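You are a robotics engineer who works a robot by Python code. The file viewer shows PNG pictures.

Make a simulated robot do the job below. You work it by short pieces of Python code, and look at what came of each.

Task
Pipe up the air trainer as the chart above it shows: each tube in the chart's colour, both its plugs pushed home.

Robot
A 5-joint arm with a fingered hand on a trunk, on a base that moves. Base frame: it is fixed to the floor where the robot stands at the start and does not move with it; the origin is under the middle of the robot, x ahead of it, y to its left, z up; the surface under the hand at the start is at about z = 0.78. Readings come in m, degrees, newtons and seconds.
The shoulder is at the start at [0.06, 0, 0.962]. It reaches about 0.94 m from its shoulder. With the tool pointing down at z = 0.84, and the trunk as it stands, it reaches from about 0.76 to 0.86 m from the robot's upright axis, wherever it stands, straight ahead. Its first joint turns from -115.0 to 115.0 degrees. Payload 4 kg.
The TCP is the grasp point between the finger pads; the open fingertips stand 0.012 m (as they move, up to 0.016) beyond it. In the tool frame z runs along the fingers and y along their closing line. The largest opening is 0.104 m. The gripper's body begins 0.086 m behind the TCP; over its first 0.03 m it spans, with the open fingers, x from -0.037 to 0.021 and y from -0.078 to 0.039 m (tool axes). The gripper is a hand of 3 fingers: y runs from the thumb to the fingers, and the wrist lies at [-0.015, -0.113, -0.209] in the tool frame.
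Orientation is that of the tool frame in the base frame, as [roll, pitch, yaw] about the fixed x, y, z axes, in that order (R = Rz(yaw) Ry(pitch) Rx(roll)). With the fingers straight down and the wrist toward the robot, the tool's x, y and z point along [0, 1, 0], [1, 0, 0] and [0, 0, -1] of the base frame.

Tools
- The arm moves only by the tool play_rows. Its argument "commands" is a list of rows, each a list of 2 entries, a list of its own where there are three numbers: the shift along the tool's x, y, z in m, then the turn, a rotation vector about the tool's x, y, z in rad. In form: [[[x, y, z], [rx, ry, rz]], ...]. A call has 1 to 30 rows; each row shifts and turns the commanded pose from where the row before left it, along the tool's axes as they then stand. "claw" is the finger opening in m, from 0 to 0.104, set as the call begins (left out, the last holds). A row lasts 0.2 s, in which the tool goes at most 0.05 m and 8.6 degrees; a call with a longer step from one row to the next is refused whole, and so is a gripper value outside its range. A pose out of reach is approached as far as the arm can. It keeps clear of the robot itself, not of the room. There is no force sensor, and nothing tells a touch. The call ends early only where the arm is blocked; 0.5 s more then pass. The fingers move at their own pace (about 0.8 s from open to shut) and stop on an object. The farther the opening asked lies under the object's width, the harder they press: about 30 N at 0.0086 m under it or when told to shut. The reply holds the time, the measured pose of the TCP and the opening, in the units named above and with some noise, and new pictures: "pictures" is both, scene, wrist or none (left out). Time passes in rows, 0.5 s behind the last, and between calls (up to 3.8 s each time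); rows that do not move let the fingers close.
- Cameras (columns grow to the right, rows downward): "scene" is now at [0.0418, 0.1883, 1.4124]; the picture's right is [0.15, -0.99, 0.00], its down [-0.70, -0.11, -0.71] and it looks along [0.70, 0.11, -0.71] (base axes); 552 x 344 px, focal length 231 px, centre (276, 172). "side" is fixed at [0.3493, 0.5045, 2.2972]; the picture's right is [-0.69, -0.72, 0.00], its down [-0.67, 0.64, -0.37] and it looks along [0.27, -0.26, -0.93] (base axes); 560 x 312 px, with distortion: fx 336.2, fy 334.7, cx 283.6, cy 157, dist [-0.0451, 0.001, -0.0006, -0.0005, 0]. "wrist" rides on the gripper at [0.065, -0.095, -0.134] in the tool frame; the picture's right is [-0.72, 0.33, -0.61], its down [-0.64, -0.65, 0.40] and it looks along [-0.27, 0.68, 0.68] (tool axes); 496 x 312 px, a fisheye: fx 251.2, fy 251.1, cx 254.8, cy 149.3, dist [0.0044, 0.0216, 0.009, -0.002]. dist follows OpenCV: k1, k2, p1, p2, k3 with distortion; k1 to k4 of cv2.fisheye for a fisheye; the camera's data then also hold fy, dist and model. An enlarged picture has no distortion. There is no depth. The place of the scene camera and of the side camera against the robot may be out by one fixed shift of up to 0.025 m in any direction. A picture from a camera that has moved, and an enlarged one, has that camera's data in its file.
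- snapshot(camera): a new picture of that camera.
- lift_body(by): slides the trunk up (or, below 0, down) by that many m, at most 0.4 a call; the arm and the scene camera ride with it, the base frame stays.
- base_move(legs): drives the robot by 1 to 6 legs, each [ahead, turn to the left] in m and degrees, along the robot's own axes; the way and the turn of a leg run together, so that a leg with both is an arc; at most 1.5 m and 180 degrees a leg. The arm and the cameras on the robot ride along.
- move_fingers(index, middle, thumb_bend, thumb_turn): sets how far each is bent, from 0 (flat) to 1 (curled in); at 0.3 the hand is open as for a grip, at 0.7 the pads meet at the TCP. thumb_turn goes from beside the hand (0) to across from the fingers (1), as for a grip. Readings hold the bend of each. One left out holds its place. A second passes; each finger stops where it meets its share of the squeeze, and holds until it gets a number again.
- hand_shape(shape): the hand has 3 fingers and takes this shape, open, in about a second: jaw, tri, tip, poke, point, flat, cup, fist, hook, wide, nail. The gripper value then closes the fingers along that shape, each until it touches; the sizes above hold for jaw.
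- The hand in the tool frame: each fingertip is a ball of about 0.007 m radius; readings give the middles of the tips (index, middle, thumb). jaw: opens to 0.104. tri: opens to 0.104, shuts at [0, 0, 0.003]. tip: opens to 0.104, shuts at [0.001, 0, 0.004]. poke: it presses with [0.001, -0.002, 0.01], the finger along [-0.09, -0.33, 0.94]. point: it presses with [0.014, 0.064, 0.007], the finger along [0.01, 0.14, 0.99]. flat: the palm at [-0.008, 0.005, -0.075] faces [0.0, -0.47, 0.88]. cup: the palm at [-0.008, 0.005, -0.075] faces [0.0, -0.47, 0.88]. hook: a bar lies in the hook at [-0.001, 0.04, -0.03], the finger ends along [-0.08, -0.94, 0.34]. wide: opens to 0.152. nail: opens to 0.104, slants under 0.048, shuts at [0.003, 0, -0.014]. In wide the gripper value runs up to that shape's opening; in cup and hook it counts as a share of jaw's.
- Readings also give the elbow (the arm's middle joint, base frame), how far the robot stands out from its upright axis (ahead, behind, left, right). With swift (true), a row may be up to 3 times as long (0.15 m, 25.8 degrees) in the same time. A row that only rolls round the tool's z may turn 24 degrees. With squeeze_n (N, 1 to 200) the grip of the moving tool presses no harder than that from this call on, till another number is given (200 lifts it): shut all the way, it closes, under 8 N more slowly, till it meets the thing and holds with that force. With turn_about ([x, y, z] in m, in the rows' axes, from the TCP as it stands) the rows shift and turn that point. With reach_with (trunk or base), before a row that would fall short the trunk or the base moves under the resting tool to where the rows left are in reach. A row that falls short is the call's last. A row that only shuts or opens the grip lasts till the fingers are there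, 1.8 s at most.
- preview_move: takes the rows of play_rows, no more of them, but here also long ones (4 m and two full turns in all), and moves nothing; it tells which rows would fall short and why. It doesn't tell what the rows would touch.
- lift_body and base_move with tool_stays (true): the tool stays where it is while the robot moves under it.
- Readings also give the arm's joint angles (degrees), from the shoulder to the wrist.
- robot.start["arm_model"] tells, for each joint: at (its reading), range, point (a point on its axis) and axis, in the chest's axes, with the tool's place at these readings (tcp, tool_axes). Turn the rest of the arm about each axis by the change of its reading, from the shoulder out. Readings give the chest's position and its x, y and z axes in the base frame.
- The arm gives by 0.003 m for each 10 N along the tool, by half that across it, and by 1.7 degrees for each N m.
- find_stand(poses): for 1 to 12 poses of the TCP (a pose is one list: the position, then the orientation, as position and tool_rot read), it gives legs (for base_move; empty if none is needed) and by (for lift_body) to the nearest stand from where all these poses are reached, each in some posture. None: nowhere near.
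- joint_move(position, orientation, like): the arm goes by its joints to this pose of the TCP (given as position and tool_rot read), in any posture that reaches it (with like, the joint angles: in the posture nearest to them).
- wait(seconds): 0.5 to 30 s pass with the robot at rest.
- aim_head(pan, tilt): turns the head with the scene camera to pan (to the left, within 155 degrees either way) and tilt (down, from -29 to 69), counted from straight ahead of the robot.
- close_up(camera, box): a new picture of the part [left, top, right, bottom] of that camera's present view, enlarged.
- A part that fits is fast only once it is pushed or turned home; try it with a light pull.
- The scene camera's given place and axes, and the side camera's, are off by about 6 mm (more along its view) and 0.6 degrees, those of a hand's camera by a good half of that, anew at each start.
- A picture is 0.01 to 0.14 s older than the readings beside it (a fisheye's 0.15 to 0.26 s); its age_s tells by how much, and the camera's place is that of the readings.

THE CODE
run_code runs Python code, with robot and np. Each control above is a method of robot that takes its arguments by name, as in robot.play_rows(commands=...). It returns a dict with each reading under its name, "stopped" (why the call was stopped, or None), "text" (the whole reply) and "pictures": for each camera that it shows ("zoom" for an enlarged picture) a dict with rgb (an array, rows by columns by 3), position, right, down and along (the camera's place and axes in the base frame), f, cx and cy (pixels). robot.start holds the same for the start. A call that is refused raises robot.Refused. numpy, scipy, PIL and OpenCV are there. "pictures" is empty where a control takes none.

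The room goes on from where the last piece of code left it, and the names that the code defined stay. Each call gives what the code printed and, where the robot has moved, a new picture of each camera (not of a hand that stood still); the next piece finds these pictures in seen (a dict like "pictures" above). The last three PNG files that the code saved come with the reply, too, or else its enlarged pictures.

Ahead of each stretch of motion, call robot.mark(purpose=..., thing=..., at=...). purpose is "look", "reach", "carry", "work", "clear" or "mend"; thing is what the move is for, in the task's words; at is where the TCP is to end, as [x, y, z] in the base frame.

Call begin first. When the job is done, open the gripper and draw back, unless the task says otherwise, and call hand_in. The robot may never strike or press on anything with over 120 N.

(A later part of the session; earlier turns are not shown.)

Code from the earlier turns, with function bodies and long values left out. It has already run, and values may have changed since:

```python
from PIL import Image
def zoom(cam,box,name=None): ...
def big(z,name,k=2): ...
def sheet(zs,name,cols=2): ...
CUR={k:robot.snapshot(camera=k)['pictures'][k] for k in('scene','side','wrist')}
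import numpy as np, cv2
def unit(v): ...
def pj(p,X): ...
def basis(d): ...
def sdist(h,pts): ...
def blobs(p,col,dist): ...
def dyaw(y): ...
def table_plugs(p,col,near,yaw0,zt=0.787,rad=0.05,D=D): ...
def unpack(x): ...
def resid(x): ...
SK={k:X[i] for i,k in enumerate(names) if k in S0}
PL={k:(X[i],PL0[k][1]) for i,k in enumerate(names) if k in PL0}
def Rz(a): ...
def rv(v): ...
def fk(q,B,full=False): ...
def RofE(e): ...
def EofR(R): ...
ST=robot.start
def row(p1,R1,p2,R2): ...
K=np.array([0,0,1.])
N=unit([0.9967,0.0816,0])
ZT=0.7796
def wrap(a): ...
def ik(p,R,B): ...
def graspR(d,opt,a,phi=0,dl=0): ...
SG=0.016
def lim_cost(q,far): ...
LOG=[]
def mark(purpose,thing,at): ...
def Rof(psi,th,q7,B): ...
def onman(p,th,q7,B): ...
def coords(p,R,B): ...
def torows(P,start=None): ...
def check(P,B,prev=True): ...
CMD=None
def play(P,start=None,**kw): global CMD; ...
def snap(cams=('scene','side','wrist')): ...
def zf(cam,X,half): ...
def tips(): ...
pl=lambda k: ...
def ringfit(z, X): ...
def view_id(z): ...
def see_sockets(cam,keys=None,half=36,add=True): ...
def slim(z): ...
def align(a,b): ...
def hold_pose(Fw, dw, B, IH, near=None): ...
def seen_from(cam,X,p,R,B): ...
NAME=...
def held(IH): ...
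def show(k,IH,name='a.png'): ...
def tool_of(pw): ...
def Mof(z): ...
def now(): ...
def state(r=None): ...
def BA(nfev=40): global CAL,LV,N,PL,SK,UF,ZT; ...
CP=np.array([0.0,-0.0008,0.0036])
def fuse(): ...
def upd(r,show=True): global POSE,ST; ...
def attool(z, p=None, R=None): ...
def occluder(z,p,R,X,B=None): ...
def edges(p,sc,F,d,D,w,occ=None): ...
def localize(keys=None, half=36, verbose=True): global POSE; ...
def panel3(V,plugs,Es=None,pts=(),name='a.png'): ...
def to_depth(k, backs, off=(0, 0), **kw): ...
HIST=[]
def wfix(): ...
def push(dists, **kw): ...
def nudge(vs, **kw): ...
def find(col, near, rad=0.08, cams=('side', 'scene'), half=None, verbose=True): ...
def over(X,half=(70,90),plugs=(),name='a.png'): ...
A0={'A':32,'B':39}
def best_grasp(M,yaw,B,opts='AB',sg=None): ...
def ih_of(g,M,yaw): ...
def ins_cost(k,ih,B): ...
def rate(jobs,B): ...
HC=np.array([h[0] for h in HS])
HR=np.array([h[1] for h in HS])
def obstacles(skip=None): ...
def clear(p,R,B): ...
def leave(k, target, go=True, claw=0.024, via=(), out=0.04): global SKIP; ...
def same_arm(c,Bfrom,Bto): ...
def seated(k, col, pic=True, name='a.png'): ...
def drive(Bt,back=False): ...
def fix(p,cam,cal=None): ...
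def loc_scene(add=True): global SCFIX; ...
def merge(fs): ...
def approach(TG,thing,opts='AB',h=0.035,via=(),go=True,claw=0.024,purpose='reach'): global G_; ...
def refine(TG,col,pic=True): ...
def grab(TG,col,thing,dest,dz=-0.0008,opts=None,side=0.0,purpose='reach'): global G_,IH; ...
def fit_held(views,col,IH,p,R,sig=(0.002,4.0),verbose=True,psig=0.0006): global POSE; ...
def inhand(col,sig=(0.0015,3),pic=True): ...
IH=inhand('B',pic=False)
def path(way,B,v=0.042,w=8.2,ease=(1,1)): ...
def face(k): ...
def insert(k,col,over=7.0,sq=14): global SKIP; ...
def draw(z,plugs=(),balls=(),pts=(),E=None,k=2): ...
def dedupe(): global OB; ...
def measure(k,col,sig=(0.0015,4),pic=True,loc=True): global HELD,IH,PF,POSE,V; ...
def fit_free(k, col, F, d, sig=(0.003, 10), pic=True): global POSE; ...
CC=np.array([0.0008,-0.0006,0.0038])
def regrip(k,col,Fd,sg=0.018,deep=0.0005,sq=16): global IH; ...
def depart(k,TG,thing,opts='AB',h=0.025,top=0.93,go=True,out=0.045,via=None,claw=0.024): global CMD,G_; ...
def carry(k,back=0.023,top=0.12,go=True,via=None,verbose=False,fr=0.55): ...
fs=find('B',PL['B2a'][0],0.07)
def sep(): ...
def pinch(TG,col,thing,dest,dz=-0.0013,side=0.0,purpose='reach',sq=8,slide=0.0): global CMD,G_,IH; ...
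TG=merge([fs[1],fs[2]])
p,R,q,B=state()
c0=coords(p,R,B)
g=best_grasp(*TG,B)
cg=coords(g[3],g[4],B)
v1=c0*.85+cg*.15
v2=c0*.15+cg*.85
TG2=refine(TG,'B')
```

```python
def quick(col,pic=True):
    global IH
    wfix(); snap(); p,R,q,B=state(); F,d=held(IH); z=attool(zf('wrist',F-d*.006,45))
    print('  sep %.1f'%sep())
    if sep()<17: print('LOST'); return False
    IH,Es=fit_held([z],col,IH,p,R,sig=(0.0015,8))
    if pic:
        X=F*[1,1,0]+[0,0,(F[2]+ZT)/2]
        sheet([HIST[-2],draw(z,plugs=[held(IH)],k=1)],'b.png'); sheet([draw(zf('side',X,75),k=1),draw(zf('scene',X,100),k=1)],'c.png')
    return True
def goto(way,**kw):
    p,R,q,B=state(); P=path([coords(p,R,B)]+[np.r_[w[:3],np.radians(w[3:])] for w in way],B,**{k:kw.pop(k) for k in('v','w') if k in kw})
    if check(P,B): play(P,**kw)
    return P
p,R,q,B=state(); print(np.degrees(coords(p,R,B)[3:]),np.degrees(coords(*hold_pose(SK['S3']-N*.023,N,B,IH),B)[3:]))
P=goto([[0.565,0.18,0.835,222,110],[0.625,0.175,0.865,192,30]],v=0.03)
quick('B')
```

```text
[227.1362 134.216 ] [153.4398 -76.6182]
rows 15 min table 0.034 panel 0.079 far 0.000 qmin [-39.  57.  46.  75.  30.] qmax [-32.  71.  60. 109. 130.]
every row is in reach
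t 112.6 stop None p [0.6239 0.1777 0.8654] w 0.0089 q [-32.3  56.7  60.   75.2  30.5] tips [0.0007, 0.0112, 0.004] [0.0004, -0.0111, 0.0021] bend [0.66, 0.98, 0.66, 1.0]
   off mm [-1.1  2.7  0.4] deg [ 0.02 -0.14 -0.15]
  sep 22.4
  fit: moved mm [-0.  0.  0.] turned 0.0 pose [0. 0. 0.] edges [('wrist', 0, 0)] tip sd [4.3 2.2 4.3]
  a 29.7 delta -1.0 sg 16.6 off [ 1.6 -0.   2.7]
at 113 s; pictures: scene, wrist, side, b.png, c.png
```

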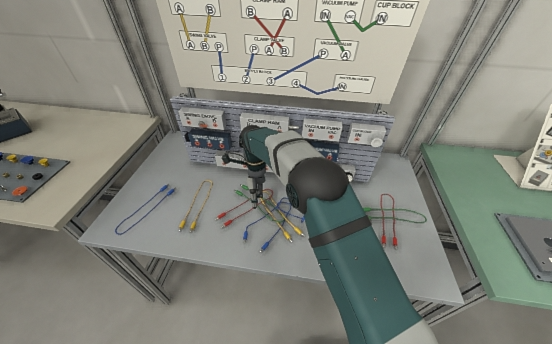

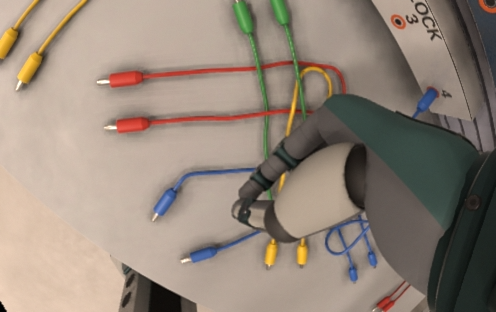

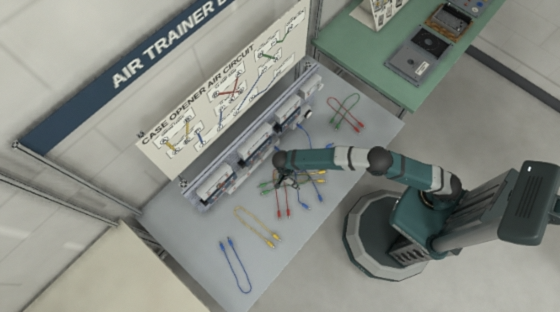

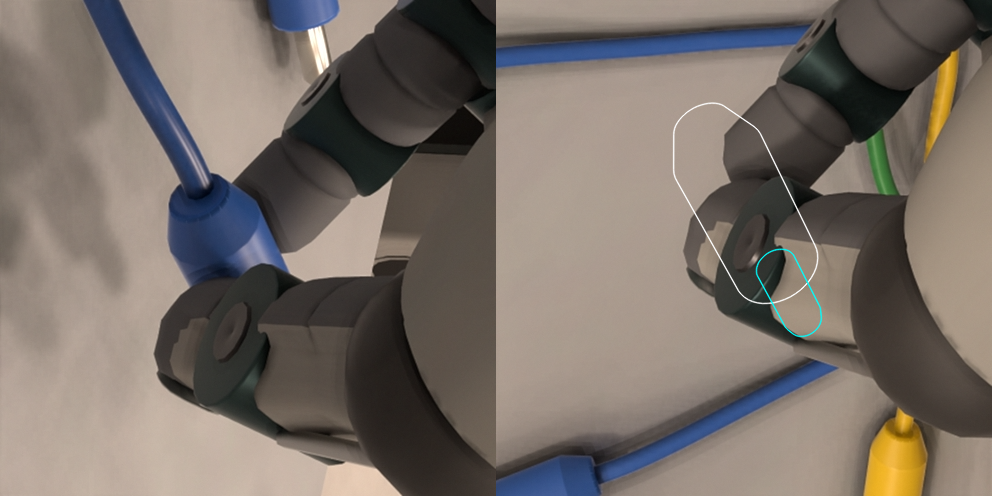

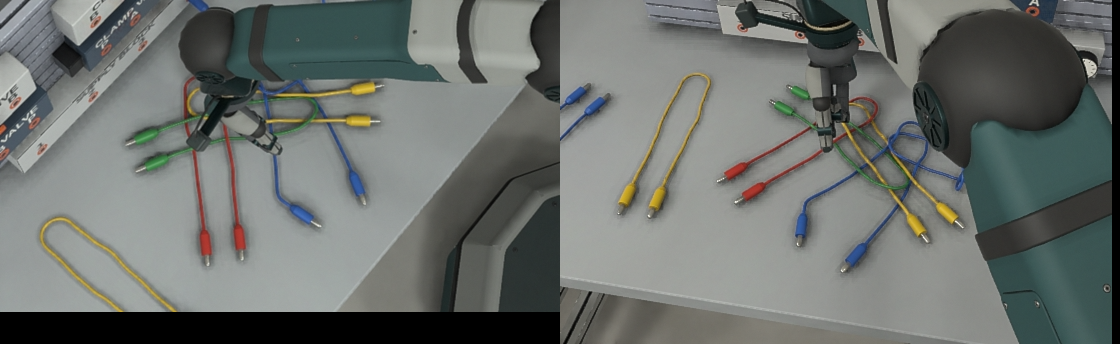

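```python
snap(); fs=find('B',np.array([0.55,0.15,0.787]),0.07)
fb=[f for f in fs if f[0][1]<0.14]; TG=merge(fb); print(TG)
mark('mend','plug of a blue tube that slipped',TG[0])
r=upd(robot.hand_shape(shape='nail')); print(r['fingertips'])
CP_TIP=CP.copy(); CP=np.array([0.003,0,-0.014])
approach(TG,'plug of a blue tube that slipped',opts='A',h=0.035,claw=0.023,purpose='mend'); print(ST['fingertips'])
snap(); T=tips(); X=T[[0,2]].mean(0)
V=[attool(zf('wrist',X,55)),zf('side',X,16),zf('scene',X,20)]
im=[draw(z,balls=[(t,.007) for t in T],k=2) for z in V]
Image.fromarray(im[0]['rgb']).save('a.png'); sheet(im[1:],'b.png',1)
```

```text
found B side [0.5285 0.1139 0.788 ] yaw 156.1 good edges 101
  found B side [0.5489 0.1907 0.788 ] yaw -168.7 good edges 101
  found B scene [0.5489 0.1902 0.788 ] yaw -168.4 good edges 97
  found B scene [0.5284 0.1133 0.788 ] yaw 155.8 good edges 99
(array([0.5285, 0.1136, 0.788 ]), np.float64(2.721801584373857))
t 114.1 stop None p [0.6236 0.1775 0.8653] w 0.0954 q [-32.3  56.7  60.1  75.2  30.5] tips [0.0002, 0.0552, 0.0028] [0.0, -0.0569, 0.0025] bend [0.32, 0.93, 0.33, 0.98]
[[0.0002, 0.0552, 0.0028], [-0.0093, -0.0044, -0.0462], [0.0, -0.0569, 0.0025]]
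  grasp A 1.8 [30.   0.7  8.5] [-36.  62.  73.  92. 137.] [-0.006  0.118]
rows 15 min table 0.029 panel 0.090 far 0.000 qmin [-36.  56.  61.  75.  34.] qmax [-32.  58.  74.  94. 137.]
every row is in reach
t 118.0 stop None p [0.5205 0.1152 0.8127] w 0.0225 q [-36.3  58.1  73.8  95.  136.6] tips [0.0028, 0.0191, -0.0132] [0.0023, -0.0198, -0.0135] bend [0.71, 0.93, 0.5, 1.0]
   off mm [ 0.4 -0.5  0.4] deg [-0.01  0.16  0.13]
[[0.0028, 0.0191, -0.0132], [-0.0093, -0.0044, -0.0462], [0.0023, -0.0198, -0.0135]]
at 118 s; pictures: scene, wrist, side, a.png, b.png
```

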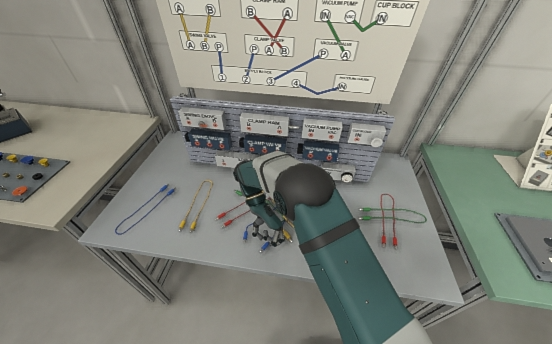

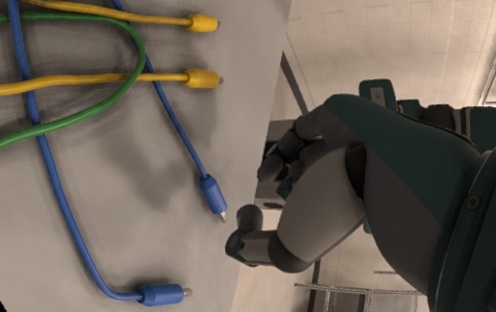

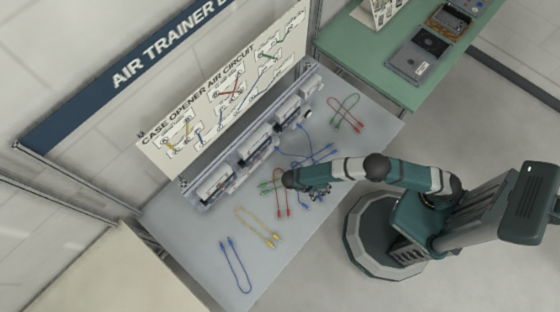

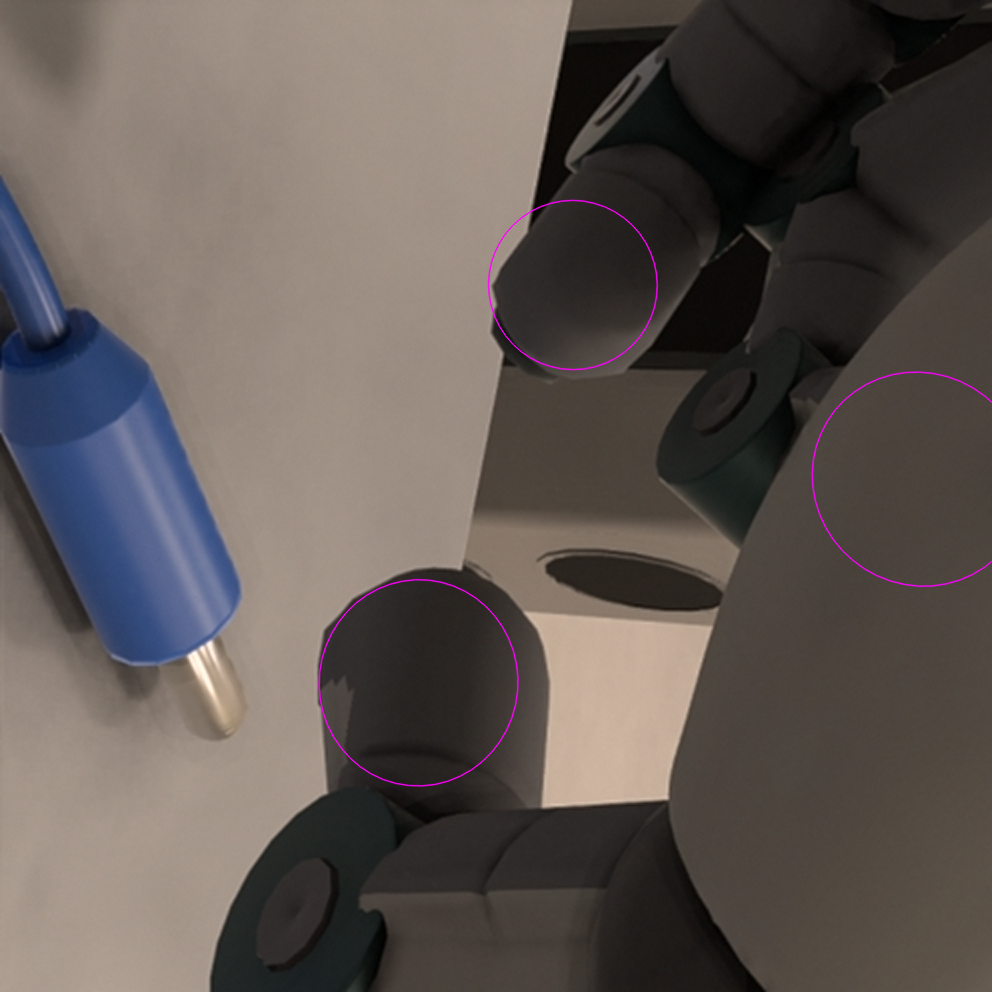

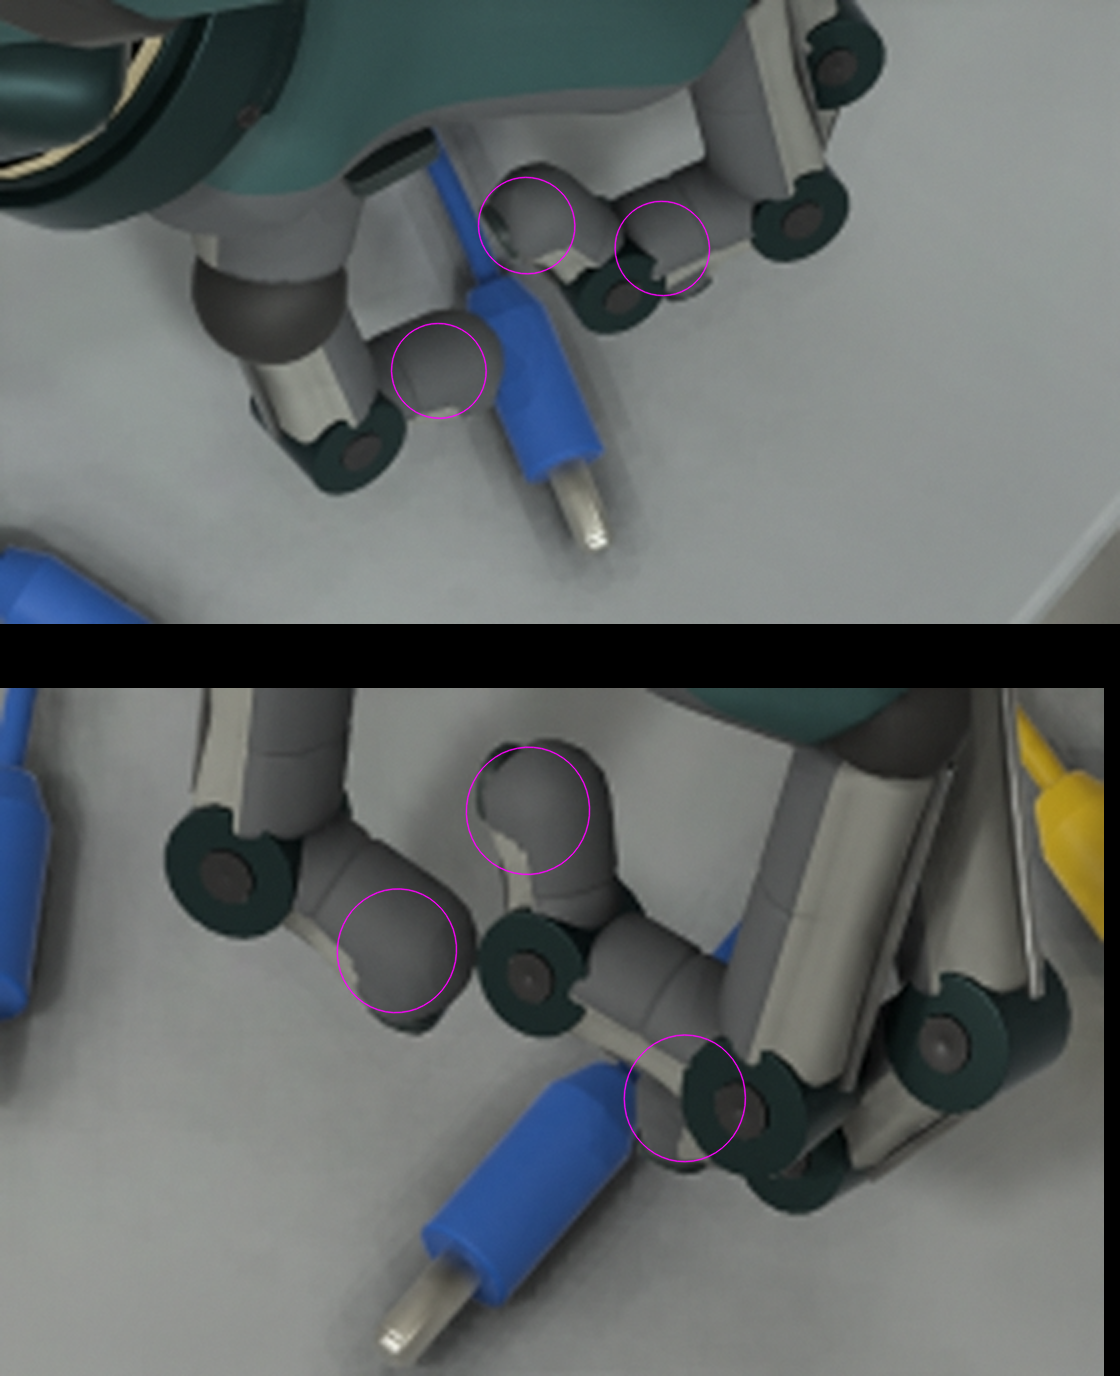

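```python
import inspect
print(HC,HR,A0,SG,CP,CC)
print(ST['text'] if 'text' in ST else ST)
snap()
sheet([draw(zf('side',np.array([0.64,0.1,0.79]),95),k=1)],'a.png')
from PIL import Image
Image.fromarray(CUR['wrist']['rgb']).resize((992,624)).save('b.png')
Image.fromarray(CUR['scene']['rgb']).resize((1104,688)).save('c.png')
```

```text
[[ 0.001   0.019   0.004 ]
 [ 0.001  -0.019   0.003 ]
 [ 0.003   0.024  -0.016 ]
 [ 0.006   0.031  -0.04  ]
 [ 0.01    0.026  -0.08  ]
 [ 0.     -0.03   -0.012 ]
 [ 0.     -0.042  -0.04  ]
 [ 0.     -0.045  -0.07  ]
 [-0.012   0.014  -0.033 ]
 [-0.016   0.03   -0.045 ]
 [-0.02    0.024  -0.085 ]
 [-0.008   0.008  -0.097 ]
 [-0.009  -0.025  -0.113 ]
 [-0.014  -0.06   -0.138 ]
 [-0.015  -0.085  -0.172 ]
 [-0.0151 -0.1134 -0.2092]
 [ 0.072  -0.102  -0.143 ]
 [ 0.035  -0.09   -0.15  ]] [0.007 0.008 0.01  0.011 0.013 0.011 0.012 0.018 0.01  0.011 0.013 0.024 0.03  0.034 0.038 0.043 0.019 0.01 ] {'A': 32, 'B': 39} 0.016 [ 0.003  0.    -0.014] [ 0.0008 -0.0006  0.0038]
clock: 118.0
position: [0.5211, 0.1145, 0.8126]
tool_rot: [179.0, 30.2, -16.0]
grip_width: 0.0225
shape: nail
bend: [0.71, 0.93, 0.5, 1.0]
fingertips: [[0.0028, 0.0191, -0.0132], [-0.0093, -0.0044, -0.0462], [0.0023, -0.0198, -0.0135]]
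joint angles: [-36.3, 58.1, 0.0, 73.8, 0.0, 95.0, 136.6]
elbow: [0.4209, 0.0098, 1.2105]
joints allow a turn about the tool's z of: [0.0, 0.0]
trunk travel left (down, up): [-0.575, 0.415]
robot x, y, heading: [0.13, -0.1955, 5.1]
stands out: [0.608, 0.286, 0.416, 0.326]
chest position: [0.132, -0.1945, 1.0626]
chest axes: [[0.9962, 0.0866, -0.0001], [-0.0866, 0.9962, -0.0002], [0.0001, 0.0002, 1.0]]
head pan, tilt: [8.6, 45.1]
at 118 s; pictures: a.png, b.png, c.png
```

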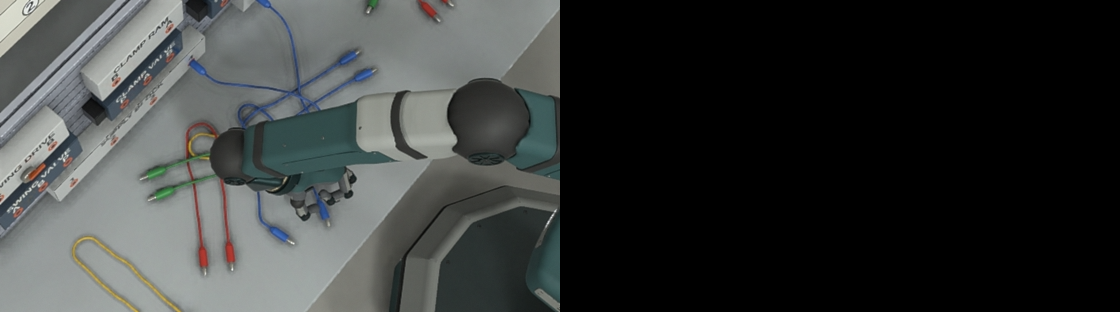

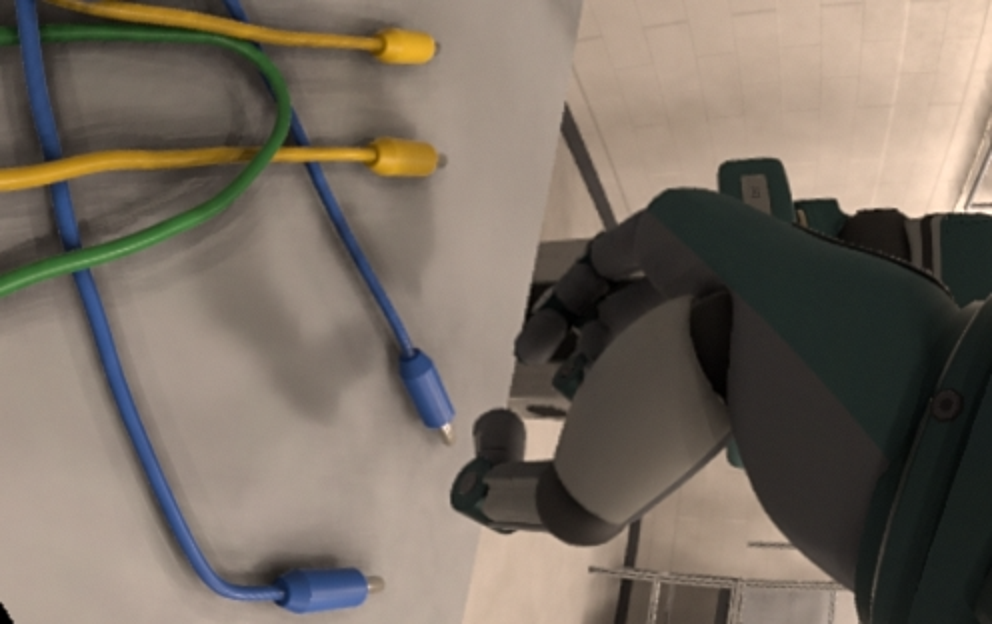

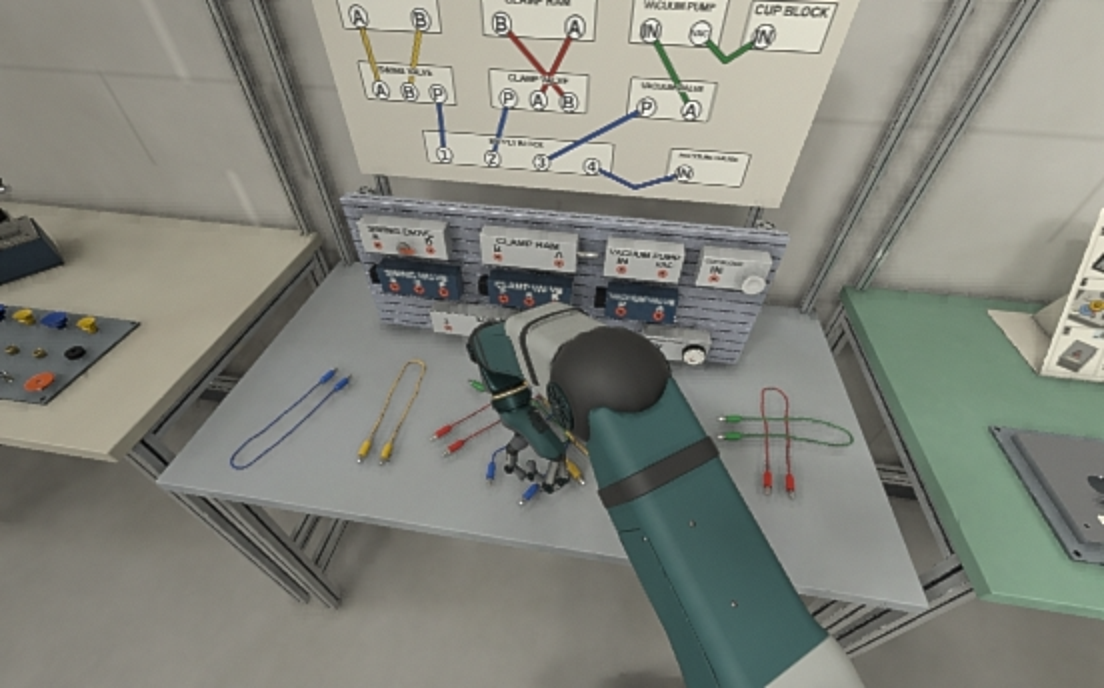

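```python
z1=zoom('wrist',[215,150,305,280]); 
T=tips()
z2=zf('side',(T[0]+T[2])/2,22); z3=zf('scene',(T[0]+T[2])/2,26)
print(z1['rgb'].shape,z2['rgb'].shape,z3['rgb'].shape)
sheet([draw(z1,k=2)],'b.png',1); sheet([draw(z2,k=1),draw(z3,k=1)],'c.png')
TG2=refine(TG,'B'); print(TG2)
```

```text
(496, 496, 3) (312, 560, 3) (344, 552, 3)
  refine mm [ 0.4  2.2 -0.8] deg 0.4 edges 110 res 0.40
(array([0.5289, 0.1158, 0.7871]), np.float64(2.7291181877494157))
at 118 s; pictures: b.png, c.png, a.png
```

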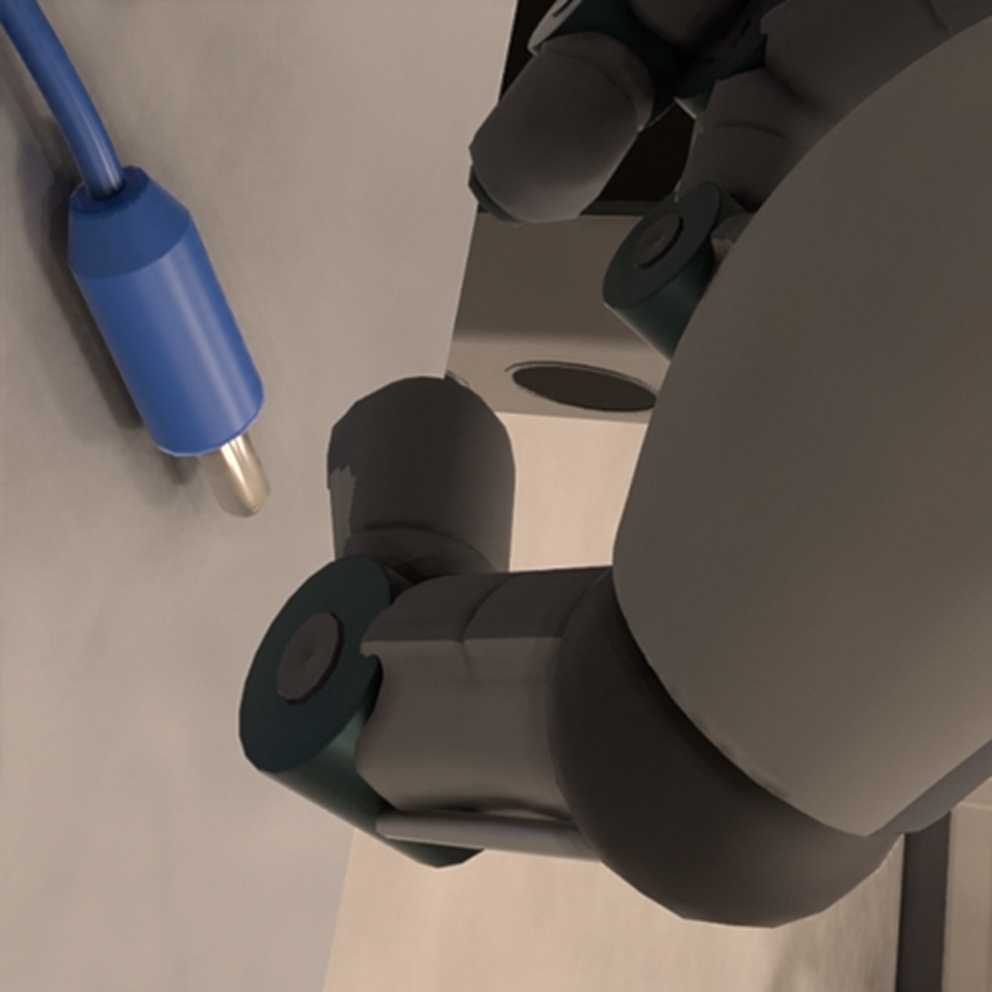

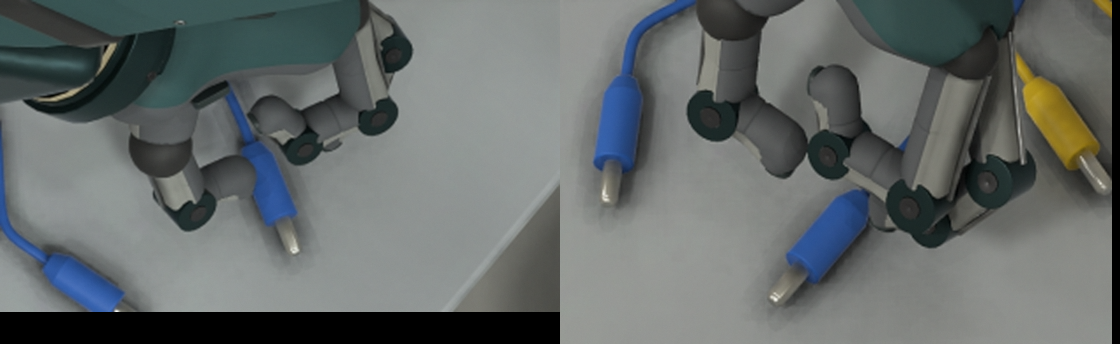

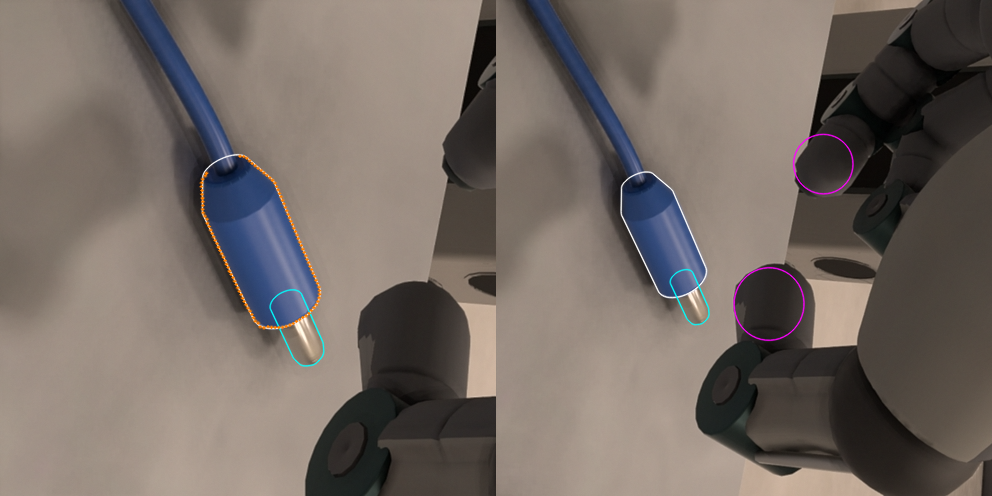

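```python
HC_TIP,HR_TIP=HC.copy(),HR.copy()
HC=HC.copy(); HR=HR.copy()
HC[:11]=[[.003,.019,-.0135],[.0023,-.019,-.0135],[.005,.033,-.028],[.008,.038,-.052],[.01,.026,-.085],[.001,-.040,-.026],[0,-.045,-.048],[0,-.045,-.075],[-.011,.011,-.030],[-.016,.033,-.044],[-.02,.024,-.085]]
SG=0.018
def occluder(z,p,R,X,B=None):
    tp=np.array(ST['fingertips'])
    if ST['shape']=='nail':
        C=[tp[2],tp[2]+[0.0,-0.010,-0.004],tp[2]+[0.0,-0.022,-0.010],tp[2]+[0,-0.026,-0.03],tp[0],tp[0]+[0,0.009,-0.008]]; r=[.0092,.0095,.0125,.012,.0082,.009]
    else:
        C=[tp[2],tp[2]+[0.0,-0.008,-0.008],tp[2]+[0.0,-0.013,-0.014],tp[2]+[0,-0.02,-0.03],tp[0],tp[0]+[0,0.005,-0.012]]; r=[.0088,.0105,.0125,.012,.0078,.009]
    if z['cam']!='wrist': C+=list(HC[2:]); r+=list(HR[2:]*0.9)
    C=p+np.array(C)@R.T; r=np.array(r); o=z['position']; u=unit(X-o); near=(C-o)@u<(X-o)@u-0.001; C=C[near]; r=r[near]
    def ok(qq):
        d=((qq[:,0]-z['cx'])/z['f'])[:,None]*z['right']+((qq[:,1]-z['cy'])/z['f'])[:,None]*z['down']+z['along']; d/=np.linalg.norm(d,axis=1)[:,None]
        if len(C)==0: return np.ones(len(qq),bool)
        return (np.linalg.norm(np.cross((C-o)[None],d[:,None]),axis=2)-r).min(1)>0
    return ok
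def wfix(): 
    z=fix(zoom('wrist',[212,152,302,242] if ST['shape']=='nail' else [200,150,290,240]),'wrist'); HIST.append(z); return z
# check the sphere model against the pictures
p,R,q,B=state(); balls=[(p+R@c,r) for c,r in zip(HC[:11],HR[:11])]
T=tips()
sheet([draw(zf('side',(T[0]+T[2])/2,22),balls=balls,k=1),draw(zf('scene',(T[0]+T[2])/2,26),balls=balls,k=1),draw(attool(zf('wrist',(T[0]+T[2])/2,75)),balls=balls,k=1)],'a.png')
g=best_grasp(TG2[0]-K*0.0013,TG2[1],B,'A'); print(g[:3],np.degrees(g[5]),clear(g[3],g[4],B)[:2],CP_TIP)
ih=ih_of(g,*TG2); h=hold_pose(SK['S3'],N,B,ih); print(ih,h[0],clear(*h,B),np.degrees(clear(*h,B)[2]))
```

```text
(np.float64(1.6018128528376787), 'A', array([30.1181,  0.6838,  8.0676])) [-36.1655  62.7371  71.8875  92.2498 136.5728] (np.float64(0.0037699162034584566), np.float64(0.11696195178003709)) [ 0.     -0.0008  0.0036]
(array([-0.0131, -0.0025, -0.0062]), array([-0.8573, -0.1403,  0.4954])) [0.8238 0.1866 0.8286] (np.float64(0.03850001748379506), np.float64(0.00549301032217476), array([-0.496 ,  1.1707,  0.8052,  0.803 , -1.4872]), 0) [-28.4174  67.0764  46.1363  46.0088 -85.211 ]
at 118 s; pictures: a.png
```

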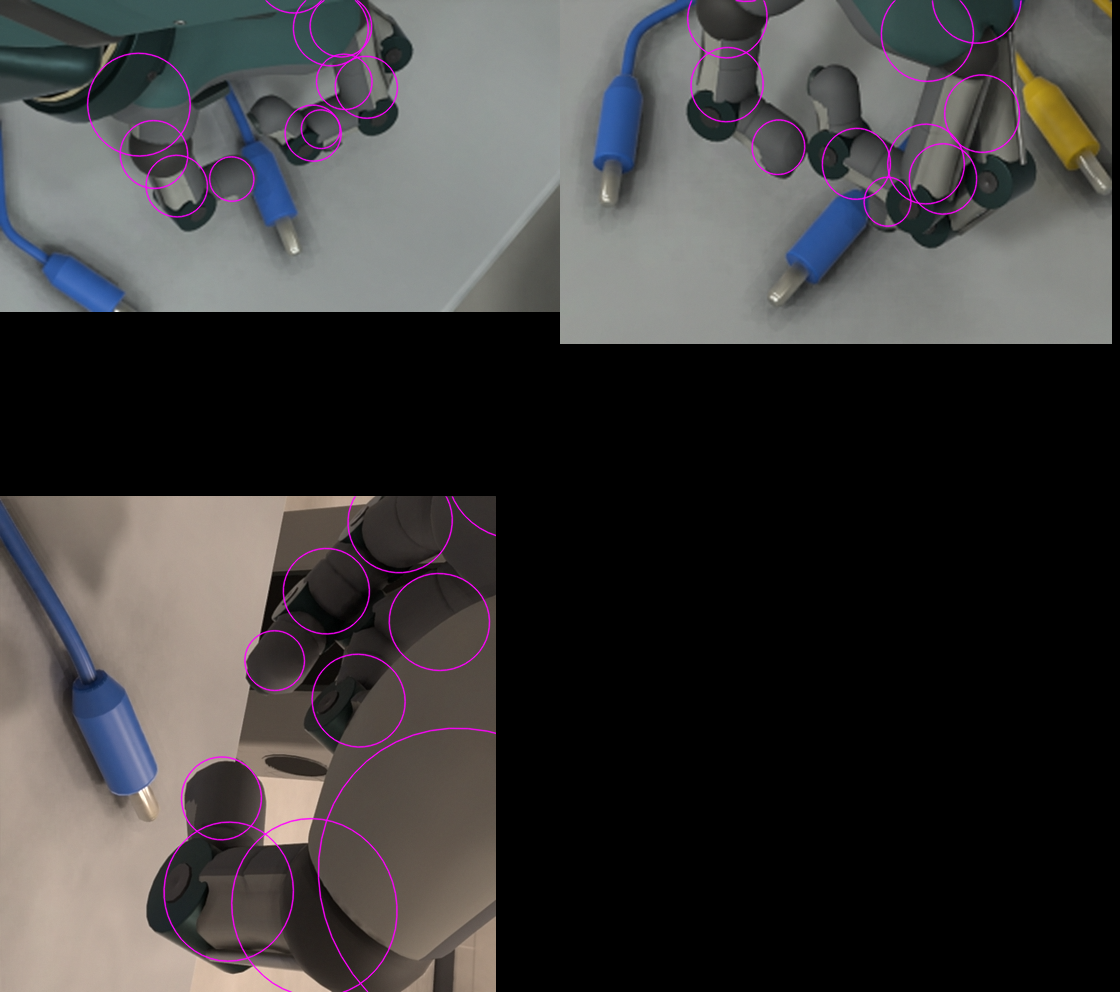

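```python
zs=zf('side',(T[0]+T[2])/2,22); zc=zf('scene',(T[0]+T[2])/2,26)
def tri2(obs):
    A=np.zeros((3,3)); b=np.zeros(3)
    for z,u,v in obs:
        d=unit((u-z['cx'])/z['f']*z['right']+(v-z['cy'])/z['f']*z['down']+z['along']); Pm=np.eye(3)-np.outer(d,d); A+=Pm; b+=Pm@z['position']
    X=np.linalg.solve(A,b); return X,[np.round(pj(z,X)[0]-[u,v],1) for z,u,v in obs]
for n,a,b in [('thumbIP',(197,213),(150,121)),('midDIP',(302,149),(268,157)),('midPIP',(378,117),(349,210)),('midMCP',(398,50),(429,182)),('midtip',(267,113),(274,88))]:
    X,e=tri2([(zs,*a),(zc,*b)]); print(n,(R.T@(X-p)*1000).round(1),e)
print(zc['f']/((T[0]-zc['position'])@zc['along'])/1000,'px/mm')
```

```text
thumbIP [ -8.4 -38.4 -18.4] [array([0. , 0.7]), array([ 0.7, -0.5])]
midDIP [-16.    3.7 -31.1] [array([0. , 0.1]), array([ 0.1, -0.1])]
midPIP [-19.5  33.2 -30.4] [array([0., 1.]), array([ 1. , -0.7])]
midMCP [ -8.2  50.8 -43.6] [array([-0.1,  2.1]), array([ 2.1, -1.5])]
midtip [ -8.1  -2.9 -47.9] [array([-0. ,  0.4]), array([ 0.4, -0.3])]
3.3360746183454113 px/mm
at 118 s; pictures: 848_zoom.png, 849_zoom.png
```

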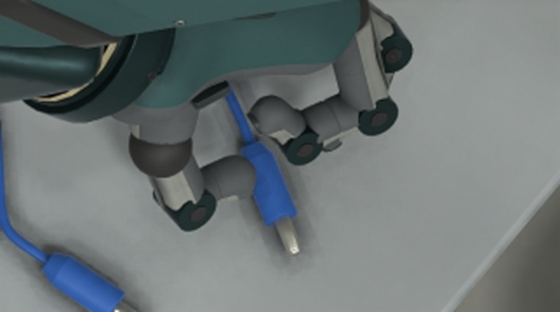

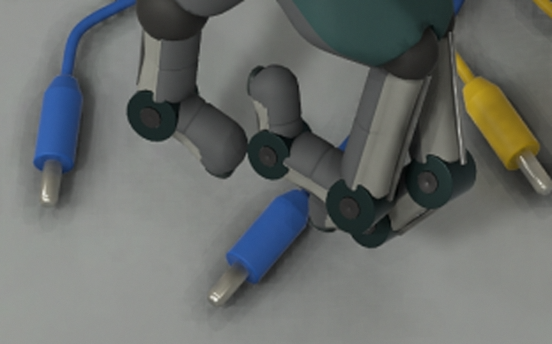

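```python
HC[5]=[.001,-.038,-.019]; HR[5]=.0085; HC[8]=[-.010,.004,-.031]; HR[8]=.009; HC[9]=[-.013,.033,-.031]; HR[9]=.0095; HC[10]=[-.008,.051,-.044]; HR[10]=.011
HC[2]=[.004,.031,-.022]; HR[2]=.008; HC[3]=[.008,.048,-.040]
TG=(np.r_[TG2[0][:2]-[0,0.0003],ZT+.006],TG2[1]); G_=g
ok=pinch(TG,'B','second blue tube, first plug','S3',dz=-0.001,purpose='mend',sq=8)
print(ok,ST['fingertips'],ST['bend'],ST['grip_width'])
F,d=held(IH)
sheet([draw(zf('side',F,22),k=1),draw(zf('scene',F,26),k=1)],'c.png')
```

```text
rows 4 min table 0.001 panel 0.117 far 0.000 qmin [-36.  59.  72.  92. 137.] qmax [-36.  63.  74.  94. 137.]
every row is in reach
t 119.2 stop None p [0.5217 0.1159 0.7779] w 0.0225 q [-36.2  62.7  71.5  92.9 136.7] tips [0.0028, 0.0191, -0.0132] [0.0023, -0.0204, -0.0152] bend [0.71, 0.93, 0.5, 1.0]
   off mm [-0.6 -0.8  1.5] deg [-0.26  0.05 -0.03]
t 120.7 stop None p [0.5221 0.1161 0.7781] w 0.0083 q [-36.2  62.7  71.4  93.  136.7] tips [0.0036, 0.0103, -0.0146] [0.003, -0.0134, -0.0154] bend [0.74, 0.96, 0.5, 1.0]
  fit: moved mm [0.3 0.2 0.5] turned 4.4 pose [ 0.4 -2.   0.2] edges [('wrist', 60, 0.44), ('side', 51, 0.32), ('scene', 49, 0.58)] tip sd [0.2 0.2 0.3]
  a 30.3 delta -3.6 sg 18.7 off [1.  0.1 1.7]
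t 122.4 stop None p [0.5232 0.116  0.7981] w 0.0082 q [-36.1  60.3  72.3  94.5 136.7] tips [0.0036, 0.0103, -0.0146] [0.0027, -0.0129, -0.0151] bend [0.74, 0.98, 0.5, 1.0]
   off mm [ 0.9 -0.8 -0.3] deg [-0.14  0.07 -0.11]
  sep 23.2
  fit: moved mm [-0.3  0.1  0.4] turned 3.8 pose [-0.2 -1.7  1.3] edges [('wrist', 61, 0.4), ('side', 51, 0.62), ('scene', 51, 0.77)] tip sd [0.2 0.2 0.3]
  a 26.6 delta -3.9 sg 18.8 off [1.  0.  1.9]
True [[0.0036, 0.0103, -0.0146], [-0.0092, -0.0048, -0.0553], [0.0027, -0.0129, -0.0151]] [0.74, 0.98, 0.5, 1.0] 0.0082
at 123 s; pictures: scene, wrist, side, a.png, b.png, c.png
```

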